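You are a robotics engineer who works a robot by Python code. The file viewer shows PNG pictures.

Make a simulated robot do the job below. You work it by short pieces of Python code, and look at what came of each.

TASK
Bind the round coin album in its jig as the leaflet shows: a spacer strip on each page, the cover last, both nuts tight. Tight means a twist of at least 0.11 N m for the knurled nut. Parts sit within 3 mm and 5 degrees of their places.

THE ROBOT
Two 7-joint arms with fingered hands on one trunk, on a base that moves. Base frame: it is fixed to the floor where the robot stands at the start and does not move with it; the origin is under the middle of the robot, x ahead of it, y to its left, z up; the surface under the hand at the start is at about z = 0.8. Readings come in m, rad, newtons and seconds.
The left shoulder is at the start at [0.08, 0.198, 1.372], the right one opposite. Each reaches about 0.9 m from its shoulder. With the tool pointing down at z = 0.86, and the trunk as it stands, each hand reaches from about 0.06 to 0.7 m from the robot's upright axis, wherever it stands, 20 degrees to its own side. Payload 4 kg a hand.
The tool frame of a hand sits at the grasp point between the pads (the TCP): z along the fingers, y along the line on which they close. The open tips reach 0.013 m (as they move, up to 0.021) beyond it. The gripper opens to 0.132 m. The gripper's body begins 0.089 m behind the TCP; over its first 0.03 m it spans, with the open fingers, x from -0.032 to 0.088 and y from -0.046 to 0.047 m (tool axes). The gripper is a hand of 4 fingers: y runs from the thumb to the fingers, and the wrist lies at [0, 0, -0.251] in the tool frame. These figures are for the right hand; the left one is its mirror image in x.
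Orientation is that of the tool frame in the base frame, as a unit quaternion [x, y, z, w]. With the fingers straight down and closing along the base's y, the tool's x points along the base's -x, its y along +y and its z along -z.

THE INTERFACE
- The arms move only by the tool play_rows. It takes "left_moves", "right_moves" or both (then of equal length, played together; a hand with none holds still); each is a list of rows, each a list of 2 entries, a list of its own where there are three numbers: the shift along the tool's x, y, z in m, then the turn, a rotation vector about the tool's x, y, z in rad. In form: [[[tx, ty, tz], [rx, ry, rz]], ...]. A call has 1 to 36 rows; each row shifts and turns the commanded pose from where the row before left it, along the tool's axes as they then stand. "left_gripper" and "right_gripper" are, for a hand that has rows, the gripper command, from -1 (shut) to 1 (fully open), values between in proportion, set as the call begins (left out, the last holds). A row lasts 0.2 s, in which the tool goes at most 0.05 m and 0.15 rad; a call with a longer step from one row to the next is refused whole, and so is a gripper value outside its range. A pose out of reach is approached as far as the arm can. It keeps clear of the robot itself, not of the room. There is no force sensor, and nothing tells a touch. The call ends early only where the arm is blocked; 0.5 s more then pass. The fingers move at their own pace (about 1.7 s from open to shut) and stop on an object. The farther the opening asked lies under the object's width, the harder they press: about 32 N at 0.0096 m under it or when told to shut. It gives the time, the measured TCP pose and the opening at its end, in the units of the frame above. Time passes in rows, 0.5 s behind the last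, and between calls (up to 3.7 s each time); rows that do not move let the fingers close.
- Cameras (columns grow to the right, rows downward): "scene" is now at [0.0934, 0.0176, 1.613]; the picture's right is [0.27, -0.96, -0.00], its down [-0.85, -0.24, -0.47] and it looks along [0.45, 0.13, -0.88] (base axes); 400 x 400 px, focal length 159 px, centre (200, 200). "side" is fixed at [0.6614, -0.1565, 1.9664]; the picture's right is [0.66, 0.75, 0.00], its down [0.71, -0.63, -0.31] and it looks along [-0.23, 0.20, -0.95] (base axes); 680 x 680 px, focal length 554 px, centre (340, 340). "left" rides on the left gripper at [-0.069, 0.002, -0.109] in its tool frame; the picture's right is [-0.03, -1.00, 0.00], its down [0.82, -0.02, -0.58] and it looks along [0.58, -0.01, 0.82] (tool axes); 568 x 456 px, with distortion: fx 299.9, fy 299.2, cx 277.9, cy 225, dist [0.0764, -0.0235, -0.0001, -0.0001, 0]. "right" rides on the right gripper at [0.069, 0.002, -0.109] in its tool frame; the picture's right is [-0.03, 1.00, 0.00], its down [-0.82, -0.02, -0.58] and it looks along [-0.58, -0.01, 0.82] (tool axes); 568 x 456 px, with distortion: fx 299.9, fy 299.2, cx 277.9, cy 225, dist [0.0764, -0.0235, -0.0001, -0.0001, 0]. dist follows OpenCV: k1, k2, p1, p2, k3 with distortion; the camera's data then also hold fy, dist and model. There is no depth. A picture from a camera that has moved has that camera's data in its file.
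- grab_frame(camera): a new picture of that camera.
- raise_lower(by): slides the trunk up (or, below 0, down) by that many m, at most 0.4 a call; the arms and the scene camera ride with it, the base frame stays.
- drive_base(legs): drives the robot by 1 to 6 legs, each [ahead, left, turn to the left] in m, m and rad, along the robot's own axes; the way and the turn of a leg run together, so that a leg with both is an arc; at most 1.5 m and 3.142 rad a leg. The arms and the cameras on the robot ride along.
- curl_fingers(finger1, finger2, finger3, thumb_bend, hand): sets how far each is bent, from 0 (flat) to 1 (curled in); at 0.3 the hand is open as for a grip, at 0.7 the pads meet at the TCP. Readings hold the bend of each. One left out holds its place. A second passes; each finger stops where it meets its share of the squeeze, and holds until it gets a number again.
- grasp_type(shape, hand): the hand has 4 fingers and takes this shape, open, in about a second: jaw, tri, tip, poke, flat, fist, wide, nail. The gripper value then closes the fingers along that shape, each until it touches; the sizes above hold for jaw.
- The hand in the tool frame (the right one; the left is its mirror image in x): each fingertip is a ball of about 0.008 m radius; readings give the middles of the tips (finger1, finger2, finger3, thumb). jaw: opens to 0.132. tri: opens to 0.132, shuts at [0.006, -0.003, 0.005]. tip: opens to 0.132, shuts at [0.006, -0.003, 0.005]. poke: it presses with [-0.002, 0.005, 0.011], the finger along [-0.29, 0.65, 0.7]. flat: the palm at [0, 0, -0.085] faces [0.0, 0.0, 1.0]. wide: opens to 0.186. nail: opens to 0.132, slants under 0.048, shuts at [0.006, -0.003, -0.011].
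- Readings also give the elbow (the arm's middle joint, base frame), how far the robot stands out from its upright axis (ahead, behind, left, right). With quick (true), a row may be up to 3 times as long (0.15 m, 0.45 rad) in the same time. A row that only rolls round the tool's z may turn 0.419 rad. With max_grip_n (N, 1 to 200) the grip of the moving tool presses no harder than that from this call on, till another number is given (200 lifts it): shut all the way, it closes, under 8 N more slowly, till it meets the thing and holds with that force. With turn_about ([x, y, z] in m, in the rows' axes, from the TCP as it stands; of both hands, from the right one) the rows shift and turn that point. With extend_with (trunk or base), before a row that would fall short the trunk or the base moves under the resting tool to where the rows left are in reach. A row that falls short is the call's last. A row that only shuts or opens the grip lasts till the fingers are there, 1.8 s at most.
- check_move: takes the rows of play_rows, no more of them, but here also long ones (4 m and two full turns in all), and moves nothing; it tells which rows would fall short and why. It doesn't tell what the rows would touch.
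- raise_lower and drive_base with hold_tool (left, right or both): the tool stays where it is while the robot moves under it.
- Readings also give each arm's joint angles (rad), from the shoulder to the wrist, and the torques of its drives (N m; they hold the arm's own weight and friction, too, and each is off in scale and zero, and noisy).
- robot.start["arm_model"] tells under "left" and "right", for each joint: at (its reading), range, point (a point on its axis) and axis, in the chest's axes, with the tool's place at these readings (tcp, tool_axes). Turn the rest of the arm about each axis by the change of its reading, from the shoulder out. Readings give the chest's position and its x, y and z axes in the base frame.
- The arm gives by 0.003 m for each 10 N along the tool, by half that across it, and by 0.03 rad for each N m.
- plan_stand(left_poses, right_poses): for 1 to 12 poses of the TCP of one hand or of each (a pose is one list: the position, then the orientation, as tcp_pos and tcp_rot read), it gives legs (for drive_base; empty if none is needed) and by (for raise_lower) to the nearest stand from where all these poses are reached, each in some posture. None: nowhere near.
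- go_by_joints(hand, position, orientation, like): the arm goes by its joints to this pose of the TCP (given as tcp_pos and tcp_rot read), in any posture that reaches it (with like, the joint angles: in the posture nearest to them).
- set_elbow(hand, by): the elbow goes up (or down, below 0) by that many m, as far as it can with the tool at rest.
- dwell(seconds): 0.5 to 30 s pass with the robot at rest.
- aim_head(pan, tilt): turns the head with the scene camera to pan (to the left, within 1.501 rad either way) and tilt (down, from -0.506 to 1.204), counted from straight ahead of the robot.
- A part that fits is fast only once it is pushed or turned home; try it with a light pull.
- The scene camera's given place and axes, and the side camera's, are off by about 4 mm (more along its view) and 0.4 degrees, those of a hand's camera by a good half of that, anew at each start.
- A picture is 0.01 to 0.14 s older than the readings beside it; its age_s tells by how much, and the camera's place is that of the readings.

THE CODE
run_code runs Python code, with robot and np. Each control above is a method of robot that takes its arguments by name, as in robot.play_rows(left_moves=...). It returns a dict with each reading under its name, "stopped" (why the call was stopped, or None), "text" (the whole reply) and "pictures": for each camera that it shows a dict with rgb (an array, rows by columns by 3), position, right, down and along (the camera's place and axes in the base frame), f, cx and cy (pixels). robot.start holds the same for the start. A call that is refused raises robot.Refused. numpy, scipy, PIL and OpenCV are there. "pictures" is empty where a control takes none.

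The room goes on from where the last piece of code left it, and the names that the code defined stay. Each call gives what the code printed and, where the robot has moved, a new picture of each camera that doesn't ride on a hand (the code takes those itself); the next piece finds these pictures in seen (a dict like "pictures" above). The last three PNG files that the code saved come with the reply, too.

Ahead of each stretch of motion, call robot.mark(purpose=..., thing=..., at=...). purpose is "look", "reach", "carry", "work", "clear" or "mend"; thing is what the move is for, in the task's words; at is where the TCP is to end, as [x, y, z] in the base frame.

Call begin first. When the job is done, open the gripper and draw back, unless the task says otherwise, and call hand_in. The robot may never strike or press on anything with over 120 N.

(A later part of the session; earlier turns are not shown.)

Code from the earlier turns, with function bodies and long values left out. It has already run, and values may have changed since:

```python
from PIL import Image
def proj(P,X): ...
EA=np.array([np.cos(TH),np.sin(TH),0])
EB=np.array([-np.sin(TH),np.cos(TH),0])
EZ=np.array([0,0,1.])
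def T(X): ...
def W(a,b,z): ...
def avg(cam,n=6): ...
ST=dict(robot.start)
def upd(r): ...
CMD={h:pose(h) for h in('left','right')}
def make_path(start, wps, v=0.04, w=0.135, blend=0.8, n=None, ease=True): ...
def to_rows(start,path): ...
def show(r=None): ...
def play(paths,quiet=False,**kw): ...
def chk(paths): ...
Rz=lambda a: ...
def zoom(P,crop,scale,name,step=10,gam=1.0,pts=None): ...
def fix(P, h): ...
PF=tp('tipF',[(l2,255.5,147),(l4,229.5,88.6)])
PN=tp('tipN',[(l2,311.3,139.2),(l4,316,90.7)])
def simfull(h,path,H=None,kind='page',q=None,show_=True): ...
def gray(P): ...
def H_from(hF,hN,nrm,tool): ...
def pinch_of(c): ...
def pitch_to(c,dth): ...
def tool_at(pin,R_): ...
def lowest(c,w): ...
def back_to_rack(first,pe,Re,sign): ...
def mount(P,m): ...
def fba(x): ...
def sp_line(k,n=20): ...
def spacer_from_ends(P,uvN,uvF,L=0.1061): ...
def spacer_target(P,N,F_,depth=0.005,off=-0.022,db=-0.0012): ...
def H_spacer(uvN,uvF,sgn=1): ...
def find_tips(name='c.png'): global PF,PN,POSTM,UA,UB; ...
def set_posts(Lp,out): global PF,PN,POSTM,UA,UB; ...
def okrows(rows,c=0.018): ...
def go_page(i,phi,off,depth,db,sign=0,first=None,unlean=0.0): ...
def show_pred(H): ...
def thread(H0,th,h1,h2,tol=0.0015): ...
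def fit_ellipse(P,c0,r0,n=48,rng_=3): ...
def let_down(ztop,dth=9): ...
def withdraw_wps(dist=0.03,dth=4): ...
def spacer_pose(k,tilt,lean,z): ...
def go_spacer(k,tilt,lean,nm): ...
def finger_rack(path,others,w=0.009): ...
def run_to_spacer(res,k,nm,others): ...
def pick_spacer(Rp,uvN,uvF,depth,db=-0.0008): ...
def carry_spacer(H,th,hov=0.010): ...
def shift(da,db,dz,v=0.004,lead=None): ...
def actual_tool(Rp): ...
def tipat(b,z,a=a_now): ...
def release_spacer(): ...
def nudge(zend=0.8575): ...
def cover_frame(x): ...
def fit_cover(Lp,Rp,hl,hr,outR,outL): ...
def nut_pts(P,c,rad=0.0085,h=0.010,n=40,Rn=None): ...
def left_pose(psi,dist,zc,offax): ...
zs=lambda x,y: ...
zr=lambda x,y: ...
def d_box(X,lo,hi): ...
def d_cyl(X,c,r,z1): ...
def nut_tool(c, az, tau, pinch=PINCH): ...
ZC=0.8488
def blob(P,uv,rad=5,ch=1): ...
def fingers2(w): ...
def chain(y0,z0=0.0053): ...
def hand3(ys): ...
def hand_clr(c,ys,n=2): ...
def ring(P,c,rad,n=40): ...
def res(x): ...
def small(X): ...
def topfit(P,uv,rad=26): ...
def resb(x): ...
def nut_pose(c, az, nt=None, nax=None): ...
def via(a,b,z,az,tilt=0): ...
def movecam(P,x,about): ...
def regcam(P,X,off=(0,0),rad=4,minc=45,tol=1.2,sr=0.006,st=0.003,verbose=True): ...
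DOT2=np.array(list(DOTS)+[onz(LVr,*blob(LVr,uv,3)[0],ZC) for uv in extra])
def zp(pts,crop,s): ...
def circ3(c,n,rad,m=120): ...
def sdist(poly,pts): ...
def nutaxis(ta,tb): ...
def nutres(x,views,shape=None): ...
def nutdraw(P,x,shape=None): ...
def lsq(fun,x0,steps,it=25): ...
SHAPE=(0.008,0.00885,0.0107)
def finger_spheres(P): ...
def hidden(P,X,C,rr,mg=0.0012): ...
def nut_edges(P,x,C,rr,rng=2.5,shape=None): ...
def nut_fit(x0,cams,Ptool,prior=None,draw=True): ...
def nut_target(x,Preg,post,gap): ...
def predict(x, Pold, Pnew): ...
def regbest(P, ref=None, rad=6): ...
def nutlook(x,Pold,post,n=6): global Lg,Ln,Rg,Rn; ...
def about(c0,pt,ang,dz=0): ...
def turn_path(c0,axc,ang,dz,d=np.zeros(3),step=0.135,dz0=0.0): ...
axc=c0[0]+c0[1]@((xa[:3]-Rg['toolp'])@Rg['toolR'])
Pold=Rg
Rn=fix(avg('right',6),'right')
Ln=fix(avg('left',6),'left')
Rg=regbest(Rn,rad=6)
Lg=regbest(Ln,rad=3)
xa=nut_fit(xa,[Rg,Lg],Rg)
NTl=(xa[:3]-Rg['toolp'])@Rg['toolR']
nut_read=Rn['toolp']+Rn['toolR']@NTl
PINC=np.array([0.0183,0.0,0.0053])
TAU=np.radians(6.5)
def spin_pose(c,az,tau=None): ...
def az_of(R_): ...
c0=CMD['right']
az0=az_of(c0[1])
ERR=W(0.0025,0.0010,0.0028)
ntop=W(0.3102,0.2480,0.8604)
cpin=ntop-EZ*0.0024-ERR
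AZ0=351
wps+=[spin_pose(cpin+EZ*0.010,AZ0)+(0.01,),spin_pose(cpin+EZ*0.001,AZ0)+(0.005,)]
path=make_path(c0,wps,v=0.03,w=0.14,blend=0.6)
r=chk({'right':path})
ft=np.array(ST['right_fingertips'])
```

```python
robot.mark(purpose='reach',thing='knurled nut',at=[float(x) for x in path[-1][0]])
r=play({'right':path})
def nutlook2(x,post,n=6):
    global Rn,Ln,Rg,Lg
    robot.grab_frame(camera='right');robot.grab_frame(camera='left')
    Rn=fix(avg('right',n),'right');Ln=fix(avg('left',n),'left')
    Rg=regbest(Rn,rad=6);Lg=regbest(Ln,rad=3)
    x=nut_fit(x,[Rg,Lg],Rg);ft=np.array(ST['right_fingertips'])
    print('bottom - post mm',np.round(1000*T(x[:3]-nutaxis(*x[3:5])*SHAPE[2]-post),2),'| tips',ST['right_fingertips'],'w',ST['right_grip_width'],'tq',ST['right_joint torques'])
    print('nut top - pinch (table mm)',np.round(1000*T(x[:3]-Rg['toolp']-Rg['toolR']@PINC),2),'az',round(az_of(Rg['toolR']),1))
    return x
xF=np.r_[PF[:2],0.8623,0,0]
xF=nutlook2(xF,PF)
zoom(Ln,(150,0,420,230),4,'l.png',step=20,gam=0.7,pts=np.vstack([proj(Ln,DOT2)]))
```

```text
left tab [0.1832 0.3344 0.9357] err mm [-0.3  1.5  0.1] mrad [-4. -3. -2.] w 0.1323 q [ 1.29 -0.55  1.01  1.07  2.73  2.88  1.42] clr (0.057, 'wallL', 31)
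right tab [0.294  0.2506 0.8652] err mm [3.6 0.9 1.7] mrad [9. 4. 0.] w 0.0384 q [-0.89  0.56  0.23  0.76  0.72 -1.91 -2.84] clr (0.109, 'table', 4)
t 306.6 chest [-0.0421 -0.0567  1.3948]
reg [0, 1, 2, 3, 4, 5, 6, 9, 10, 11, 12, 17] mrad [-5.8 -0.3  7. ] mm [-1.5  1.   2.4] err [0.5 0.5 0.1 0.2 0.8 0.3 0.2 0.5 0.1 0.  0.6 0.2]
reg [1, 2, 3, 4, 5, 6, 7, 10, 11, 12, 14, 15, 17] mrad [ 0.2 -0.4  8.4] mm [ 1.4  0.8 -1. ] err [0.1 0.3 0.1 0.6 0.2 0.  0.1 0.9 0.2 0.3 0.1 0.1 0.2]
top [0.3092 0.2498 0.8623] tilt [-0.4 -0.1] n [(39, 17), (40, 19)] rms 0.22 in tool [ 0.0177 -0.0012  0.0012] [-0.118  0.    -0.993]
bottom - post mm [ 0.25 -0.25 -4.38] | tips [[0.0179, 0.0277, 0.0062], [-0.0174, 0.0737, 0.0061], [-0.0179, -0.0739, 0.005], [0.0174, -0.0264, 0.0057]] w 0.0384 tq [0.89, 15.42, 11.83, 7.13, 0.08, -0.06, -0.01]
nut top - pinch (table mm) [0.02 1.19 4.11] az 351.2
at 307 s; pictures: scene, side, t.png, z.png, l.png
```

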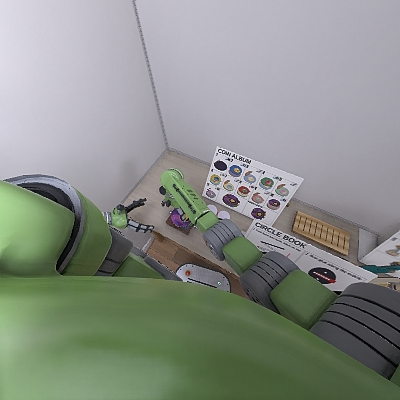

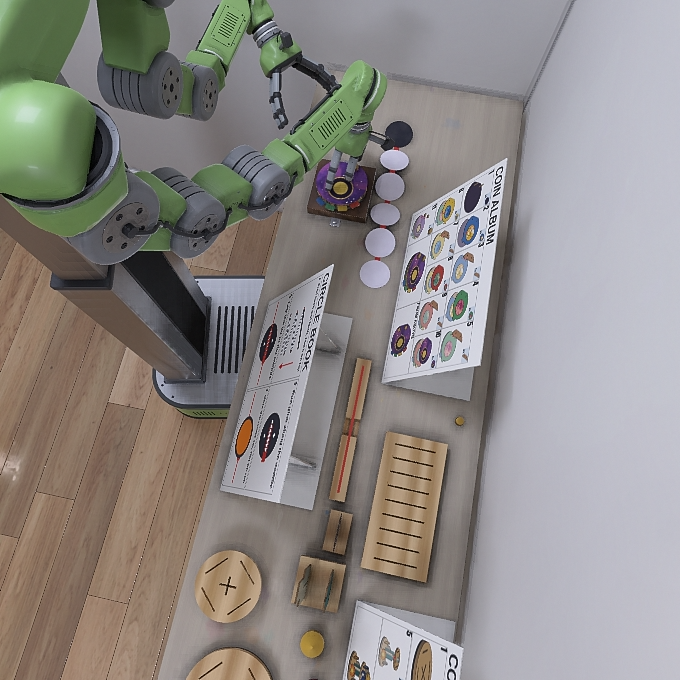

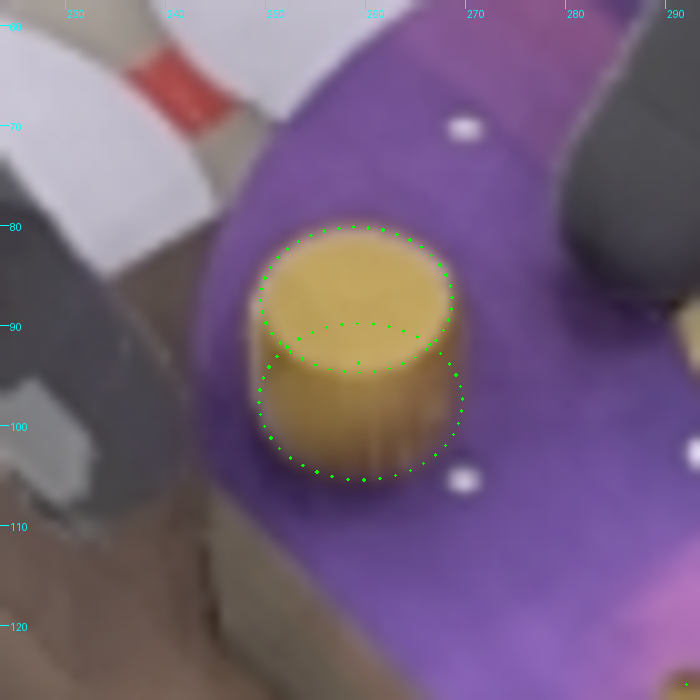

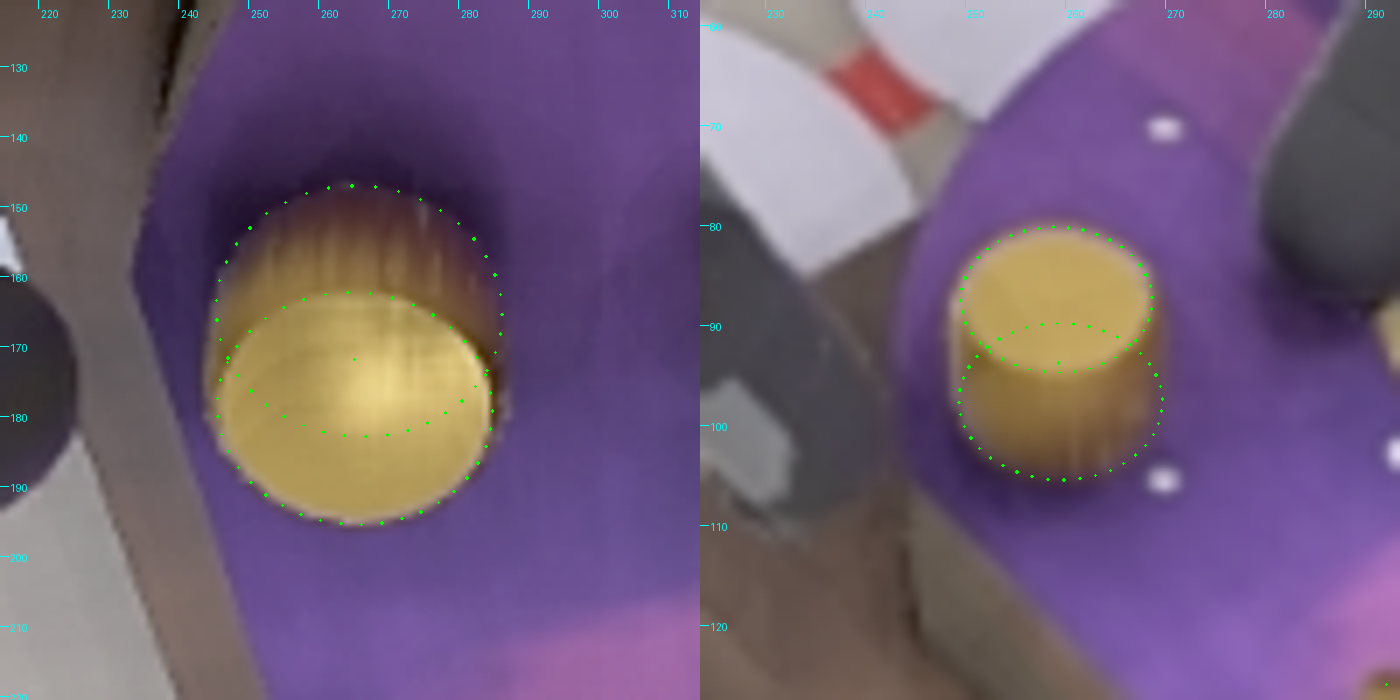

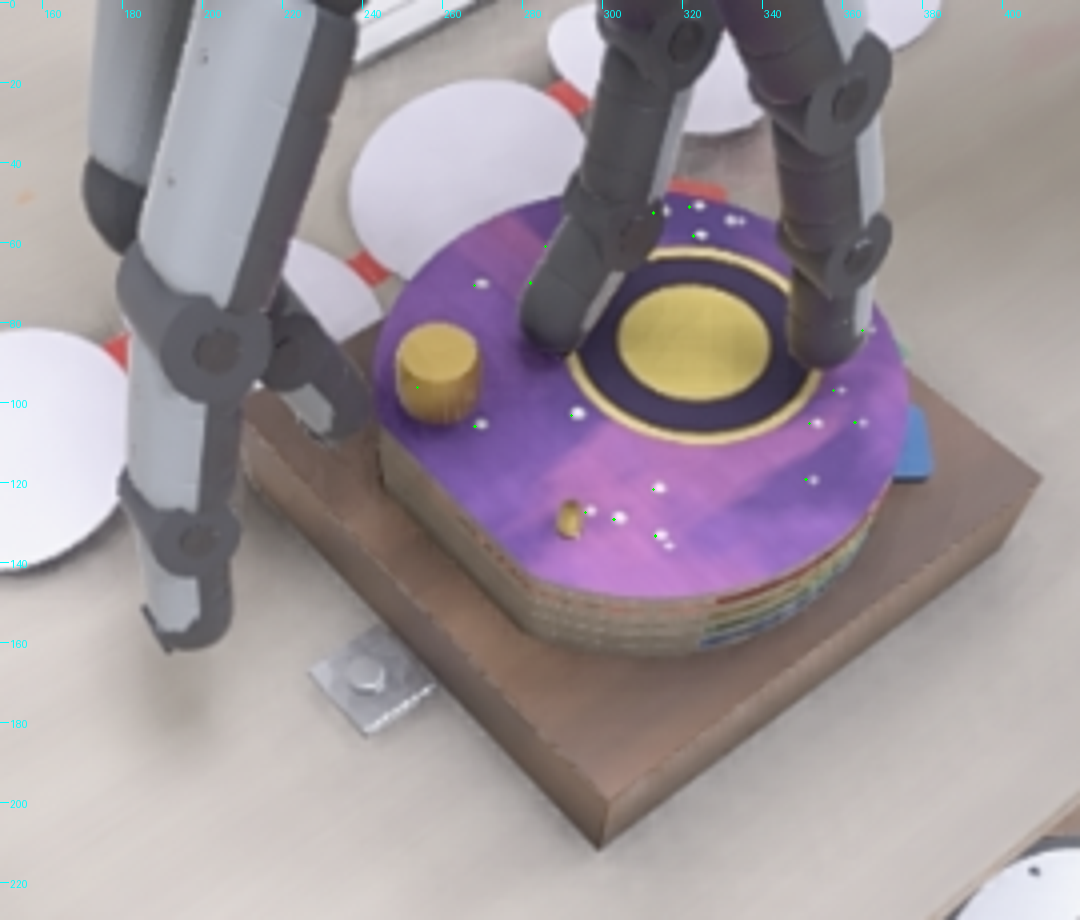

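```python
c0=CMD['right']
r=play({'right':[(c0[0]+W(0,0.0008,0.0016),c0[1])]},quiet=True)
robot.mark(purpose='work',thing='knurled nut',at=[float(x) for x in CMD['right'][0]])
r=upd(robot.curl_fingers(finger1=0.72,thumb_bend=0.72,hand='right'));show(r)
print(ST['right_bend'])
xF=nutlook2(xF,PF)
```

```text
left tab [0.1833 0.3348 0.9355] err mm [-0.1  1.8 -0.1] mrad [-1. -3. -2.] w 0.1323 q [ 1.29 -0.55  1.01  1.07  2.73  2.88  1.42] clr (0.057, 'wallL', 31)
right tab [0.2943 0.2527 0.8682] err mm [3.9 2.1 3.1] mrad [9. 4. 0.] w 0.0147 q [-0.9   0.56  0.23  0.76  0.72 -1.91 -2.84] clr (0.111, 'table', 4)
t 308.4 chest [-0.0414 -0.0565  1.3949]
[0.64, 0.3, 0.3, 0.68]
reg [3, 4, 5, 6, 12, 13, 17] mrad [-5.2  0.2 16.4] mm [-2.6  0.6  0.6] err [0.2 1.1 0.3 0.1 0.2 0.3 0.2]
reg [1, 2, 3, 4, 5, 6, 7, 10, 11, 12, 15, 17] mrad [-1.8 -1.2 22.6] mm [ 1.   2.1 -1.1] err [0.1 0.1 0.  0.2 0.1 0.1 0.1 0.1 0.3 0.2 0.1 0.3]
top [0.3092 0.2495 0.8623] tilt [-0.2 -0.2] n [(29, 18), (30, 13)] rms 0.27 in tool [0.0189 0.0026 0.0029] [-0.115 -0.001 -0.993]
bottom - post mm [ 0.21 -0.52 -4.39] | tips [[0.0183, 0.0178, 0.0059], [-0.0174, 0.0737, 0.0061], [-0.0179, -0.0739, 0.005], [0.0185, -0.0121, 0.0058]] w 0.0147 tq [1.02, 13.85, 10.74, 6.43, 0.11, -0.66, 0.04]
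nut top - pinch (table mm) [ 0.53 -2.71  2.34] az 351.7
at 308 s; pictures: scene, side, t.png, z.png
```

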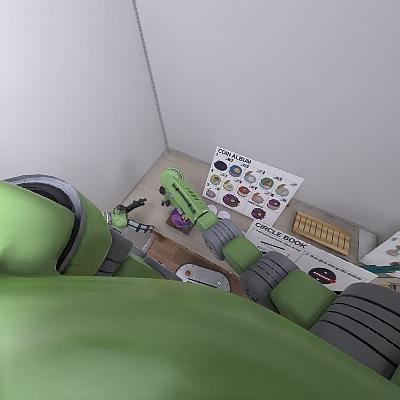

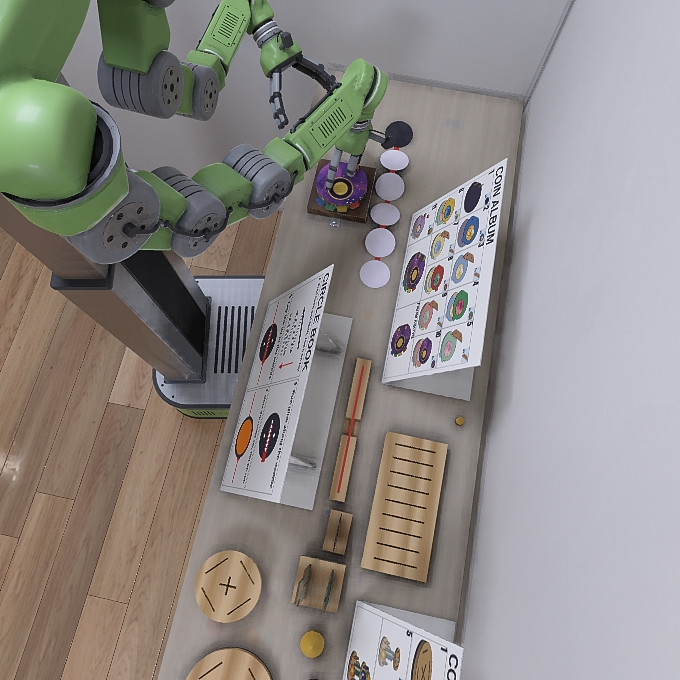

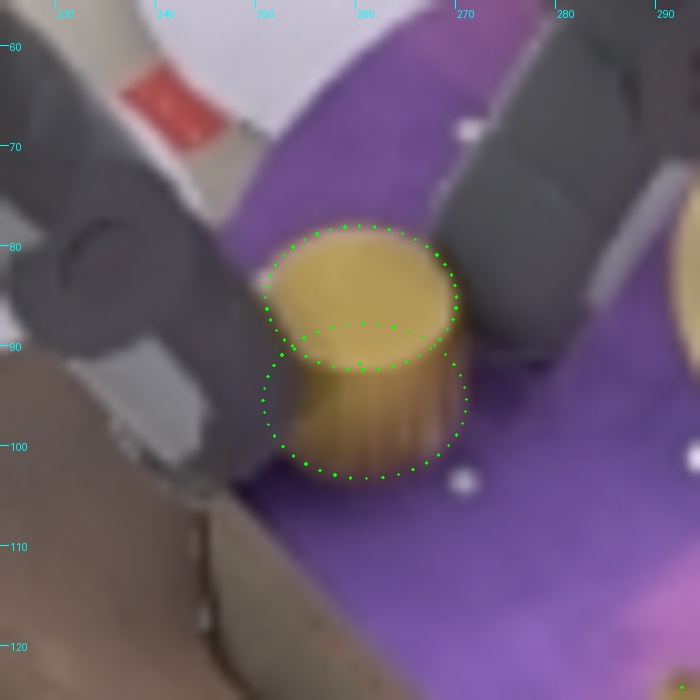

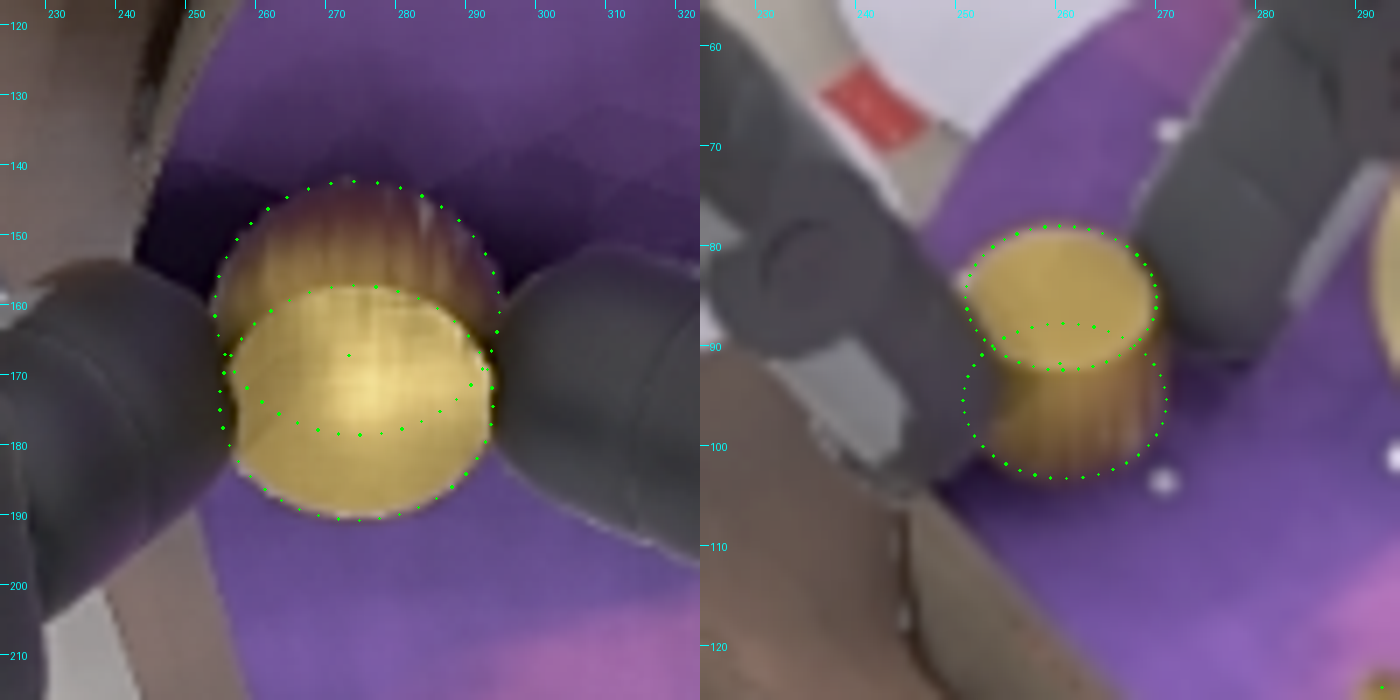

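```python
def stroke(x,ang,dz,d=np.zeros(3),step=0.142,**kw):
    c0=CMD['right'];nt=(x[:3]-Rg['toolp'])@Rg['toolR'];axc=c0[0]+c0[1]@nt
    pa=turn_path(c0,axc,np.radians(ang),dz,step=step)
    pa=[(p+d*min(1,(i+1)/4),R_) for i,(p,R_) in enumerate(pa)]
    rows=simfull('right',pa,None,show_=0);print('q end',np.round(rows[-1][7],2))
    r=robot.check_move(right_moves=to_rows(CMD['right'],pa));assert r['text'].startswith('every'),r['text']
    robot.mark(purpose='work',thing='knurled nut',at=[float(v) for v in pa[-1][0]])
    return play({'right':pa},**kw)
r=stroke(xF,165,-0.0006,d=W(-0.0005,0.002,0))
xF=nutlook2(xF,PF)
```

```text
rows 22 min clr (0.092, 'alb', 8) part 9 col 0.092 e 0.0001 dq 0.14
q end [-0.93  0.43  0.45  0.65  0.45 -1.77  0.02]
left tab [0.1832 0.3344 0.9358] err mm [-0.3  1.5  0.2] mrad [-4. -3. -2.] w 0.1323 q [ 1.29 -0.56  1.03  1.06  2.73  2.88  1.42] clr (0.057, 'wallL', 31)
right tab [0.3302 0.2489 0.8665] err mm [3.8 2.4 2. ] mrad [-7. -4.  6.] w 0.0146 q [-0.93  0.43  0.48  0.63  0.45 -1.76  0.02] clr (0.111, 'table', 4)
t 313.2 chest [-0.0419 -0.0569  1.3934]
reg [2, 3, 6, 7, 9, 10, 11, 12] mrad [ 7.8  2.3 18.2] mm [-0.6  0.5  2.5] err [0.  0.1 0.  0.2 0.7 0.2 0.2 0.6]
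reg [2, 3, 4, 5, 6, 7, 10, 11, 12, 14, 15, 16, 17] mrad [ 0.4  0.4 16.2] mm [ 0.4  0.8 -0.8] err [0.  0.1 0.1 0.1 0.1 0.1 0.2 0.2 0.2 0.1 0.1 0.1 0.2]
top [0.3092 0.25   0.8621] tilt [-0.7 -1.1] n [(27, 12), (21, 11)] rms 0.24 in tool [0.0185 0.0036 0.0036] [-0.107 -0.004 -0.994]
bottom - post mm [ 0.3   0.16 -4.64] | tips [[0.0183, 0.0178, 0.0059], [-0.0174, 0.0737, 0.0061], [-0.0179, -0.0739, 0.005], [0.018, -0.011, 0.0055]] w 0.0146 tq [0.62, 15.67, 11.72, 7.01, 0.02, 0.11, 0.0]
nut top - pinch (table mm) [-0.85  3.51  1.74] az 186.6
at 313 s; pictures: scene, side, t.png, z.png
```

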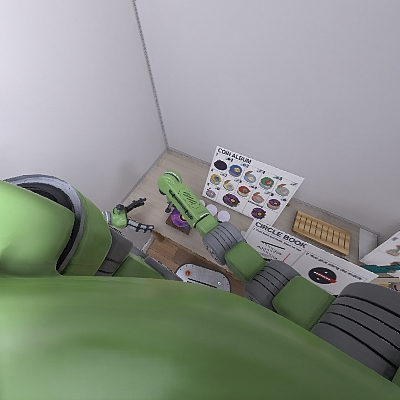

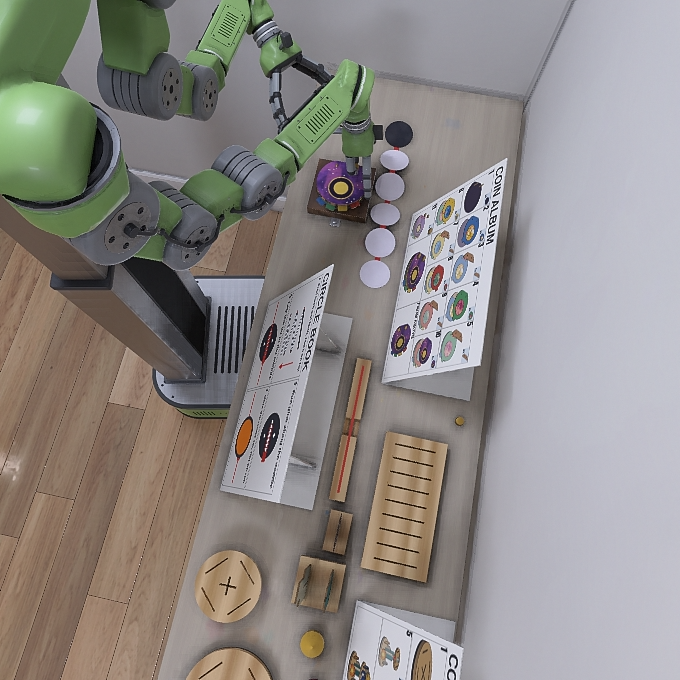

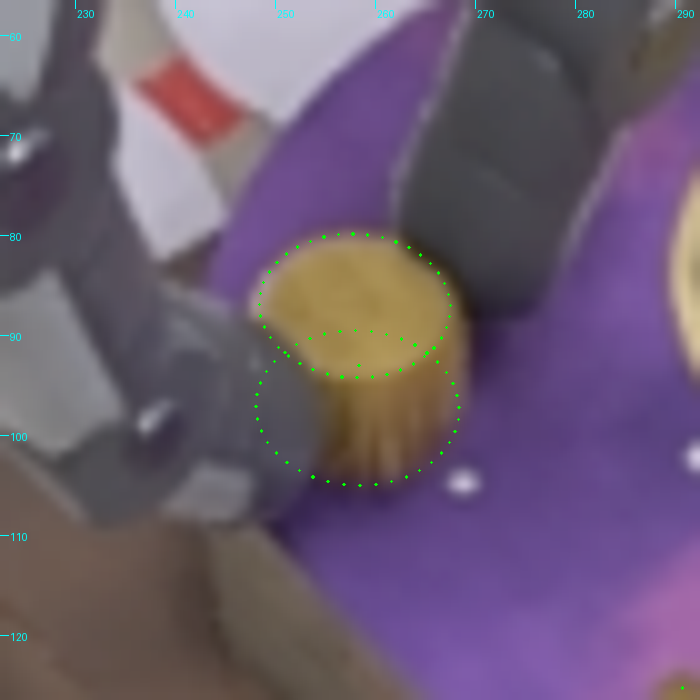

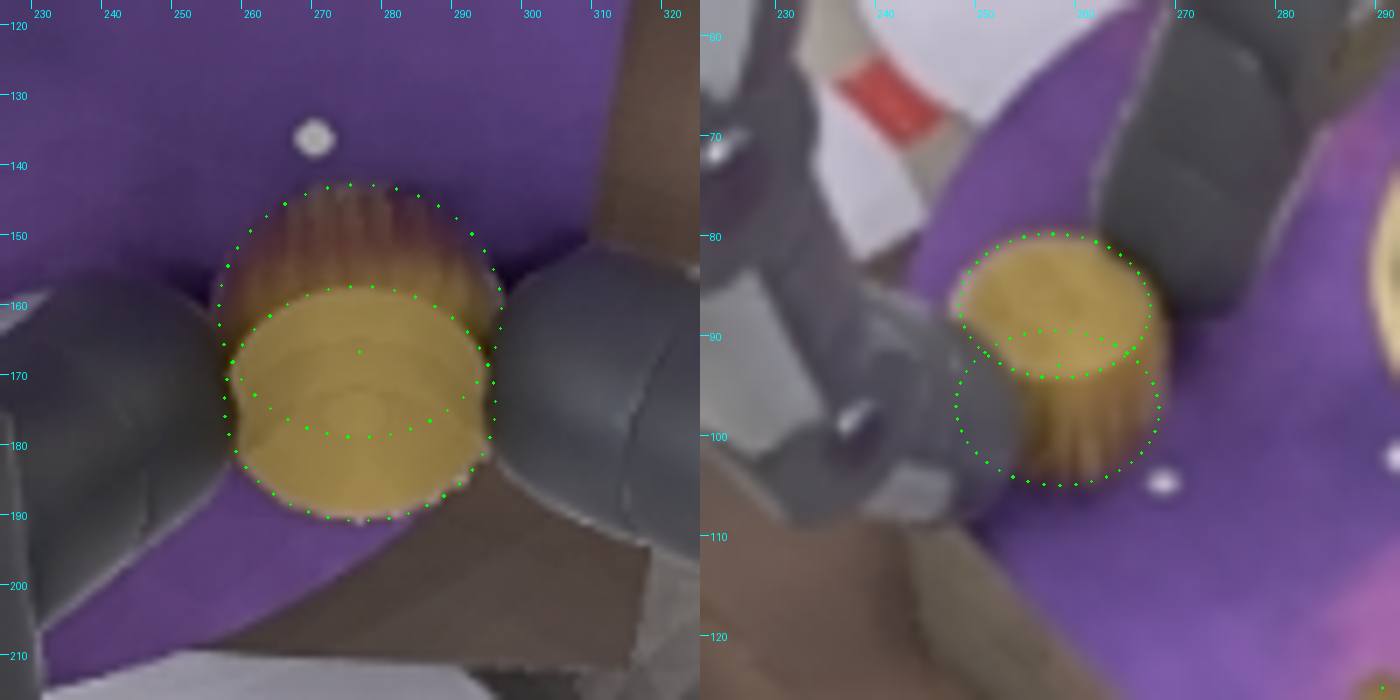

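```python
r=stroke(xF,160,-0.0008)
xF=nutlook2(xF,PF)
```

```text
rows 21 min clr (0.097, 'alb', 12) part 9 col 0.091 e 0.0002 dq 0.15
q end [-0.91  0.55  0.62  0.17  0.6  -1.72  2.74]
left tab [0.1832 0.3344 0.9358] err mm [-0.3  1.5  0.2] mrad [-4. -3. -2.] w 0.1323 q [ 1.29 -0.59  1.08  1.03  2.73  2.88  1.42] clr (0.059, 'wallL', 31)
right tab [0.2934 0.2443 0.8657] err mm [3.  0.8 2. ] mrad [9. 6. 4.] w 0.0095 q [-0.91  0.53  0.63  0.22  0.61 -1.75  2.76] clr (0.108, 'table', 4)
t 317.8 chest [-0.0417 -0.059   1.3872]
reg [2, 3, 4, 5, 6, 10, 15, 16, 17] mrad [-0.6  0.2 16.7] mm [-3.2 -1.1  0.5] err [0.1 0.1 0.8 0.2 0.2 0.1 0.2 0.2 0.2]
reg [0, 2, 3, 4, 5, 6, 9, 10, 12, 13, 14, 15, 16, 17] mrad [-1.1 -1.9 23.1] mm [ 0.1  0.7 -1. ] err [0.1 0.1 0.1 0.1 0.3 0.  0.1 0.2 0.2 0.1 0.1 0.2 0.  0.1]
top [0.3089 0.2493 0.8611] tilt [ 0.1 -0.9] n [(18, 17), (0, 0)] rms 0.17 in tool [0.0192 0.004  0.0019] [-0.114  0.006 -0.993]
bottom - post mm [-0.13 -0.57 -5.65] | tips [[0.0184, 0.0156, 0.0051], [-0.0174, 0.0737, 0.0061], [-0.0179, -0.0739, 0.005], [0.0179, -0.0082, 0.0037]] w 0.0095 tq [1.14, 16.29, 11.83, 6.64, 0.08, -0.03, -0.1]
nut top - pinch (table mm) [ 2.9  -3.05  3.21] az 26.7
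at 318 s; pictures: scene, side, t.png, z.png
```

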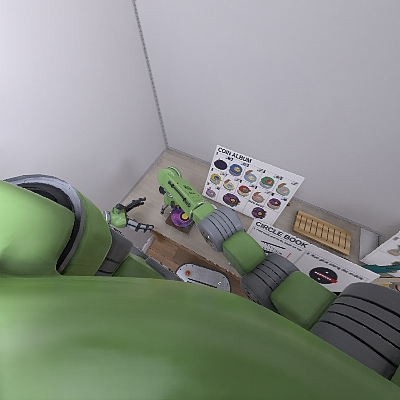

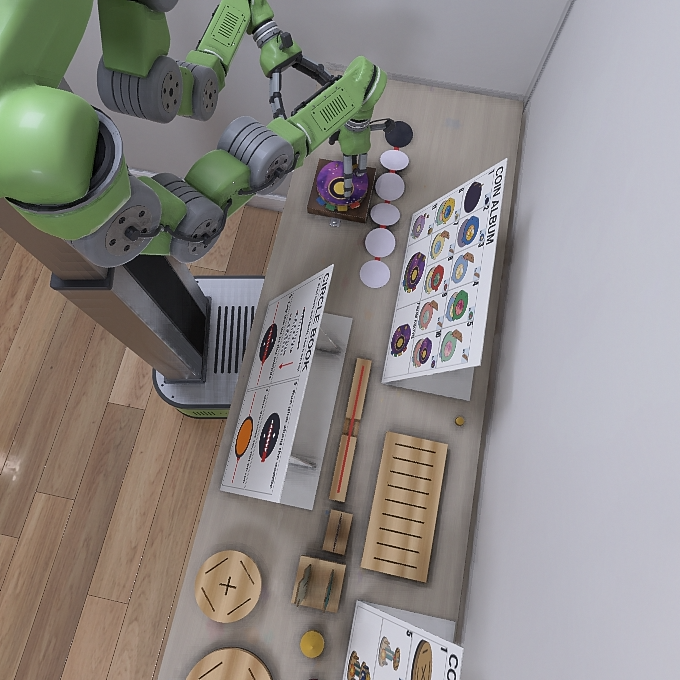

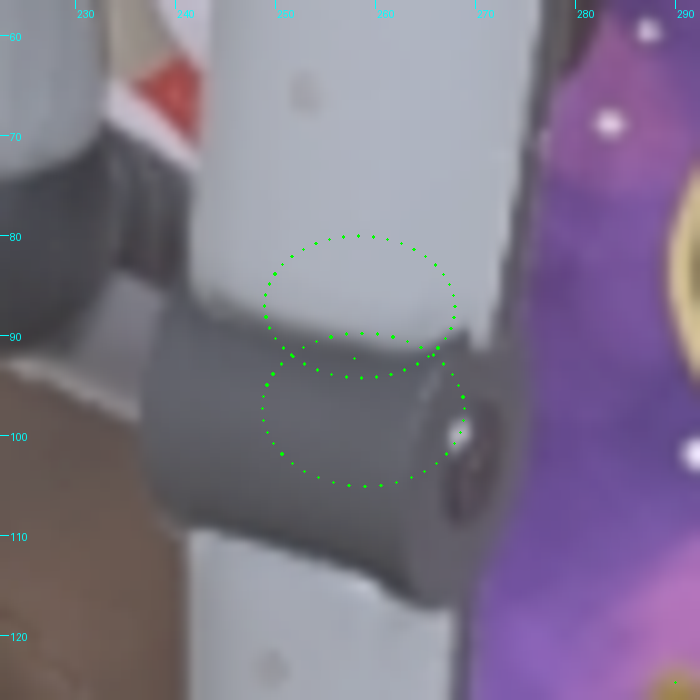

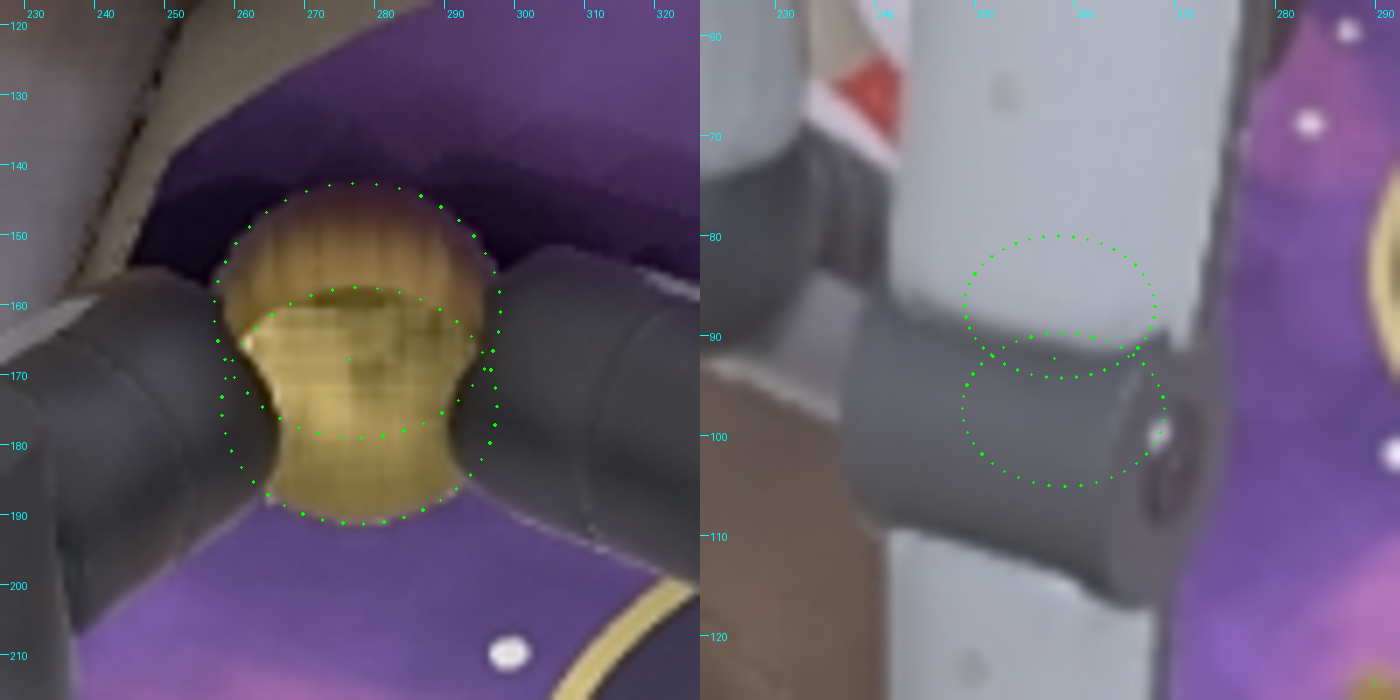

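```python
HIST={'F_az26':(Rg,Lg,xF.copy())}
for i in range(4):
    g=robot.grab_frame(camera='right');print([k for k in g.keys() if k not in('pictures',)][:6],g.get('right_joint torques'),g.get('time'))
print(g['text'][:600])
Image.fromarray(Rn['rgb']).resize((1136,912),Image.LANCZOS).save('r.png')
zoom(Ln,(150,0,420,230),4,'l.png',step=20,gam=0.7,pts=np.vstack([proj(Ln,DOT2)]))
```

```text
['stopped', 'text', 'taken'] None None
['stopped', 'text', 'taken'] None None
['stopped', 'text', 'taken'] None None
['stopped', 'text', 'taken'] None None
taken
at 318 s; pictures: r.png, l.png
```

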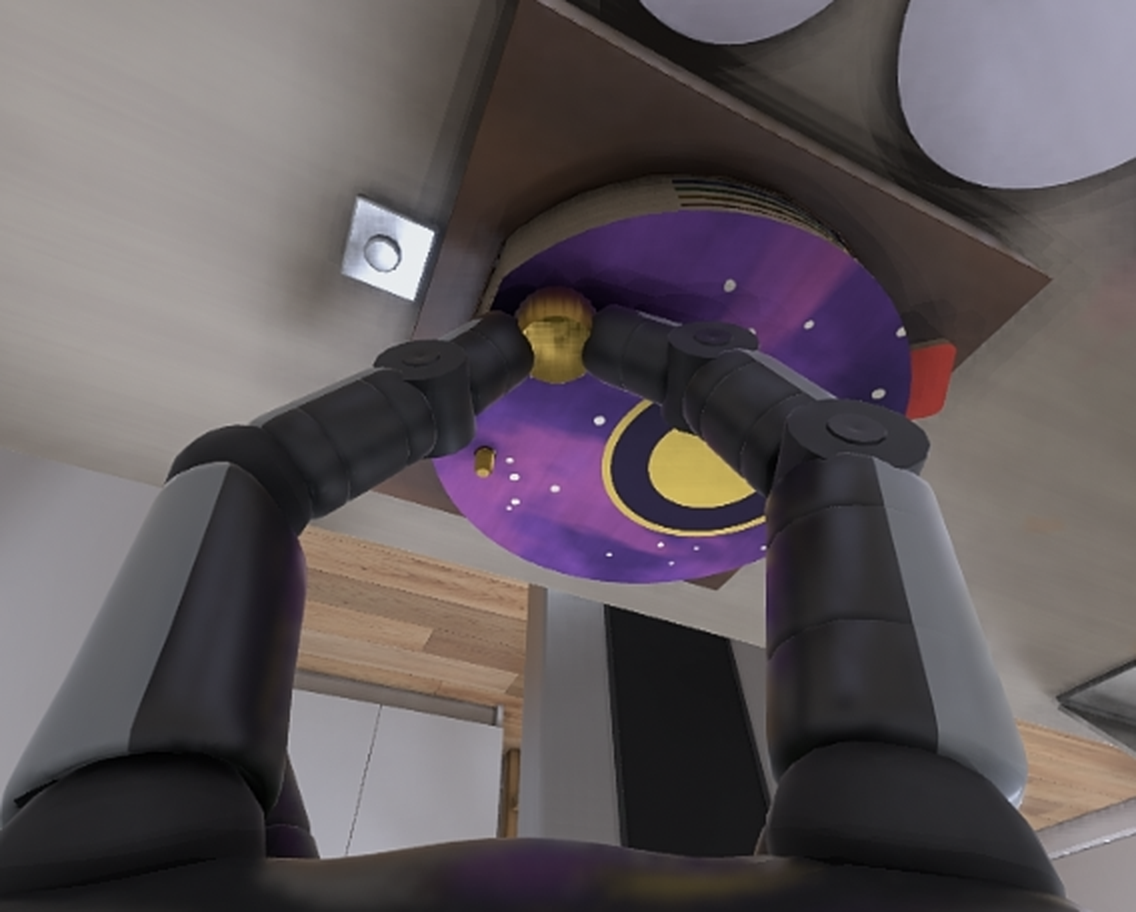

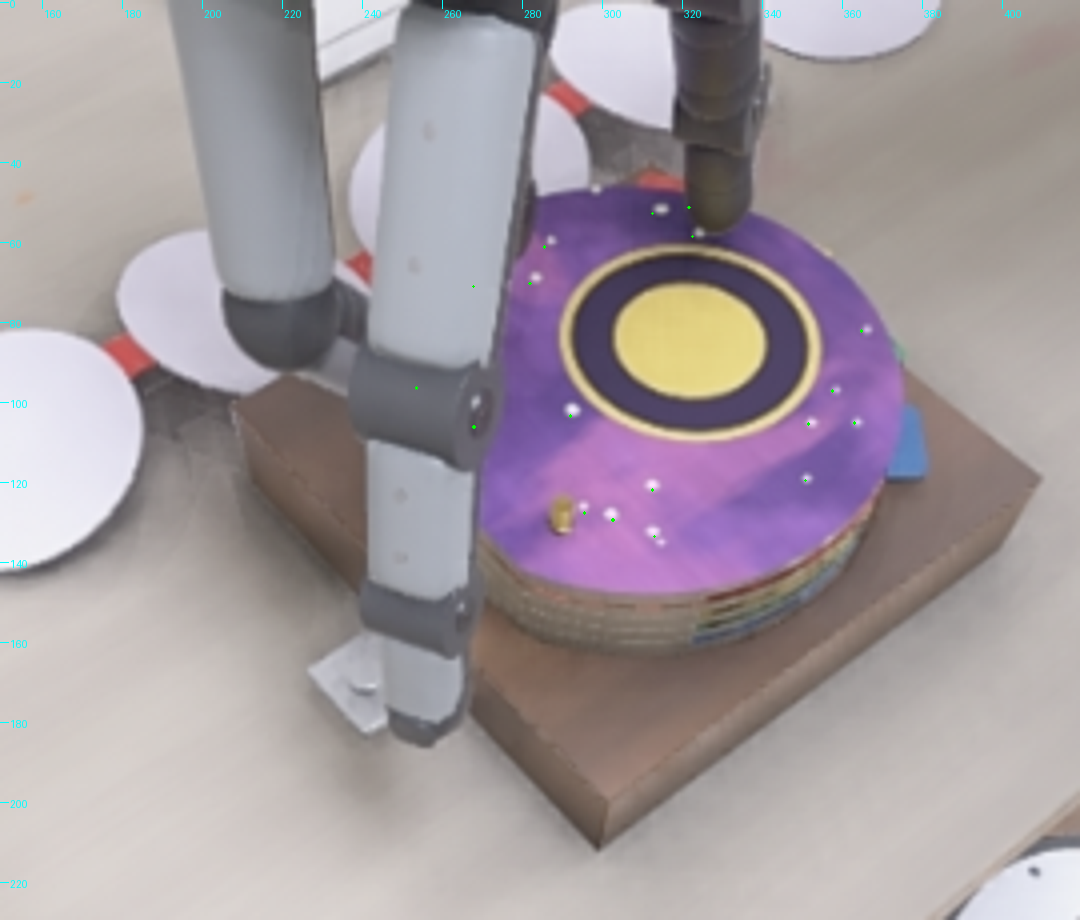

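```python
print(ST['right_bend'])
for i in range(3):
    r=upd(robot.dwell(seconds=0.5));print(ST['time'],ST['right_joint torques'],ST['right_bend'],ST['right_grip_width'],ST['right_fingertips'][0],ST['right_fingertips'][3])
```

```text
[0.65, 0.3, 0.3, 0.69]
318.4 [1.47, 15.69, 12.28, 6.44, -0.04, -0.19, -0.04] [0.65, 0.3, 0.3, 0.69] 0.0091 [0.0184, 0.0156, 0.0051] [0.0179, -0.0082, 0.0037]
318.9 [1.19, 16.32, 12.24, 6.77, -0.02, -0.18, 0.0] [0.65, 0.3, 0.3, 0.69] 0.0091 [0.0184, 0.0156, 0.0051] [0.0179, -0.0082, 0.0037]
319.4 [1.4, 15.94, 12.32, 6.67, -0.01, -0.17, -0.02] [0.65, 0.3, 0.3, 0.69] 0.0091 [0.0184, 0.0156, 0.0051] [0.0179, -0.0082, 0.0037]
at 319 s; pictures: scene, side
```

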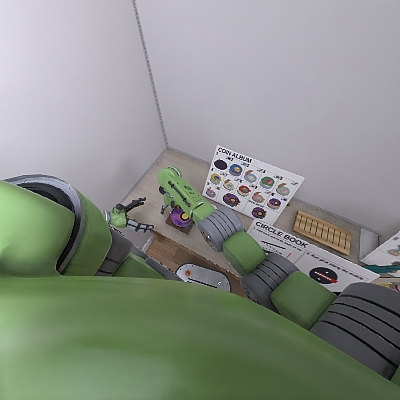

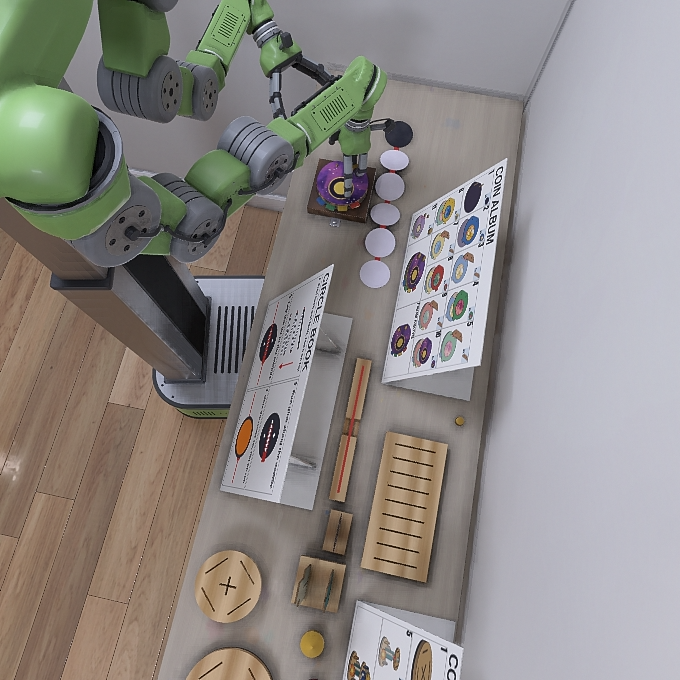

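```python
def reset_path(tg,lift=0.020):
    c0=CMD['right'];pa=[(c0[0]+EZ*lift*s,c0[1]) for s in(0.25,0.7,1.0)]
    ang=np.radians((az_of(tg[1])-az_of(c0[1]))%360)      # counter-clockwise
    n=int(np.ceil(ang/0.405))+1;w=np.ones(n);w[0]=w[-1]=0.5;s=np.cumsum(w)/w.sum()
    pa+=[(pa[2][0],c0[1]@Rz(-ang*t)) for t in s]
    pa+=make_path(pa[-1],[(tg[0]+EZ*0.012,tg[1],0.012),(tg[0],tg[1],0.006)],w=0.08,blend=0.45)
    return pa
def tipcheck(pa,post,other=None):
    ft=np.array(ST['right_fingertips']);out=[]
    for cc in pa:
        X=cc[0]+REAL+ft@cc[1].T;d=lambda c,top:np.hypot(np.maximum(np.linalg.norm((X-c)[:,:2],axis=1)-0.009,0),np.maximum(X[:,2]-top,0))-0.009
        out.append((d(post,0.8625).min(),d(other,0.8605).min() if other is not None else 1,X[:,2].min()-0.009-ZC))
    print('clear of nut, other, cover (mm)',np.round(1000*np.min(out,0),1))
# where the hand really stands against its command (album frame), at the start pose of a stroke
REAL=W(0.0021,0.0019,0.0041)
r=upd(robot.curl_fingers(finger1=0.595,thumb_bend=0.595,hand='right'));print(ST['right_bend'],ST['right_fingertips'],ST['right_grip_width'])
tg=spin_pose(np.r_[PF[:2],0.8617-0.0024]+W(0.0006,-0.0006,0)-REAL,351)
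path=reset_path(tg);tipcheck(path,PF,PN)
rows=simfull('right',path,None,show_=4)
r=robot.check_move(right_moves=to_rows(CMD['right'],path));print(r['text'][:100])
```

```text
[0.59, 0.3, 0.3, 0.59] [[0.0183, 0.0255, 0.0057], [-0.0174, 0.0737, 0.0061], [-0.0179, -0.0739, 0.005], [0.0178, -0.0262, 0.0049]] 0.0373
clear of nut, other, cover (mm) [ 4.6 15.   1.1]
0 [0.29  0.244 0.869] (0.112, 'table', 4) part 9 0 col 0.102 e 0.000 dq 0.02 [-0.91  0.54  0.64  0.21  0.62 -1.77  2.77]
4 [0.29  0.244 0.884] (0.119, 'alb', 20) part 9 0 col 0.099 e 0.000 dq 0.36 [-0.91  0.5   0.66  0.29  0.66 -1.87  2.26]
8 [0.29  0.244 0.884] (0.127, 'table', 4) part 9 0 col 0.1 e 0.000 dq 0.36 [-0.91  0.51  0.51  0.51  0.72 -1.97  0.8 ]
12 [0.29  0.244 0.884] (0.12, 'alb', 8) part 9 0 col 0.103 e 0.000 dq 0.37 [-0.91  0.55  0.34  0.68  0.76 -2.05 -0.67]
16 [0.29  0.244 0.884] (0.127, 'table', 4) part 9 0 col 0.108 e 0.000 dq 0.37 [-0.91  0.61  0.2   0.81  0.79 -2.1  -2.15]
20 [0.29  0.249 0.874] (0.118, 'table', 4) part 9 0 col 0.108 e 0.000 dq 0.06 [-0.9   0.6   0.13  0.88  0.78 -2.03 -2.77]
23 [0.29  0.25  0.863] (0.106, 'table', 4) part 9 0 col 0.11 e 0.000 dq 0.01 [-0.9   0.61  0.1   0.86  0.75 -1.97 -2.8 ]
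rows 24 min clr (0.106, 'table', 4) part 9 col 0.099 e 0.0001 dq 0.37
every row is in reach
right fingertips at the last pose, as now bent (base frame): [[0.111, 0.362, 0
at 321 s; pictures: scene, side
```

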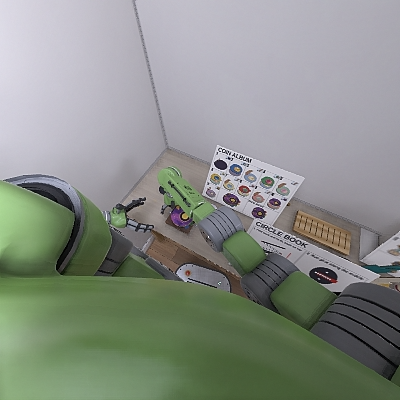

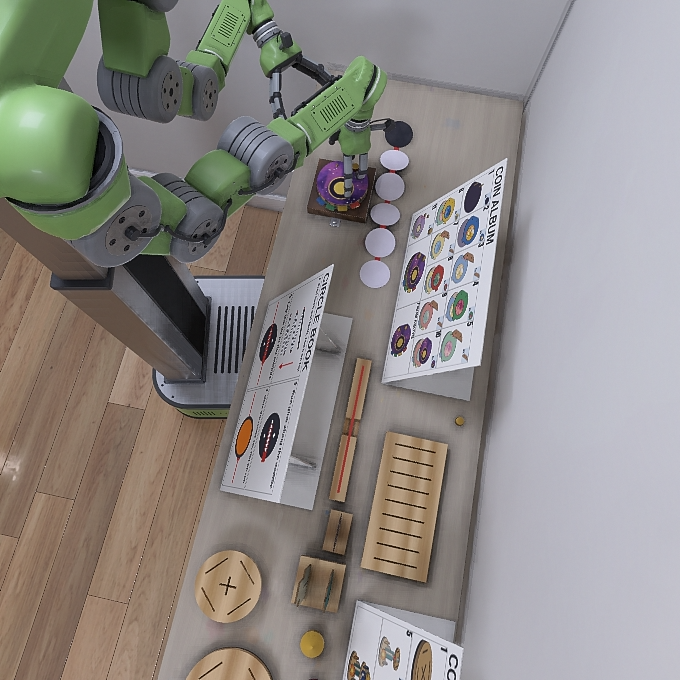

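```python
robot.mark(purpose='reach',thing='knurled nut',at=[float(x) for x in path[-1][0]])
r=play({'right':path})
xF=nutlook2(np.r_[PF[:2],0.8617,0,0],PF);HIST['F_start2']=(Rg,Lg,xF.copy())
```

```text
left tab [0.1831 0.3344 0.9358] err mm [-0.4  1.5  0.2] mrad [-4. -3. -2.] w 0.1323 q [ 1.29 -0.61  1.14  1.    2.73  2.88  1.42] clr (0.058, 'wallL', 31)
right tab [0.2918 0.2514 0.864 ] err mm [1.6 1.1 1.5] mrad [3. 5. 7.] w 0.0373 q [-0.9   0.57  0.19  0.83  0.76 -1.98 -2.79] clr (0.107, 'table', 4)
t 325.7 chest [-0.0417 -0.0583  1.3815]
reg [0, 1, 2, 3, 4, 5, 6, 10, 11, 12, 17] mrad [-5.8  1.4 19.1] mm [-3.  -0.5  1.7] err [0.3 0.3 0.2 0.2 0.6 0.1 0.2 0.2 0.1 0.6 0.1]
reg [1, 2, 3, 4, 5, 6, 7, 9, 10, 11, 12, 14, 15, 17] mrad [ 0.8 -3.2 21. ] mm [ 0.5  0.5 -0.7] err [0.  0.1 0.  0.1 0.2 0.1 0.1 0.7 0.2 0.3 0.2 0.1 0.  0.2]
top [0.3093 0.2496 0.8618] tilt [ 0.  -0.3] n [(38, 15), (41, 18)] rms 0.28 in tool [ 0.0202 -0.0007  0.0005] [-0.11   0.007 -0.994]
bottom - post mm [ 0.21 -0.35 -4.92] | tips [[0.0182, 0.0262, 0.0054], [-0.0174, 0.0737, 0.0061], [-0.0179, -0.0739, 0.005], [0.0178, -0.0262, 0.0049]] w 0.0373 tq [1.15, 14.67, 11.43, 6.83, 0.12, -0.02, -0.03]
nut top - pinch (table mm) [2.51 0.39 4.56] az 351.8
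at 328 s; pictures: scene, side, t.png, z.png
```

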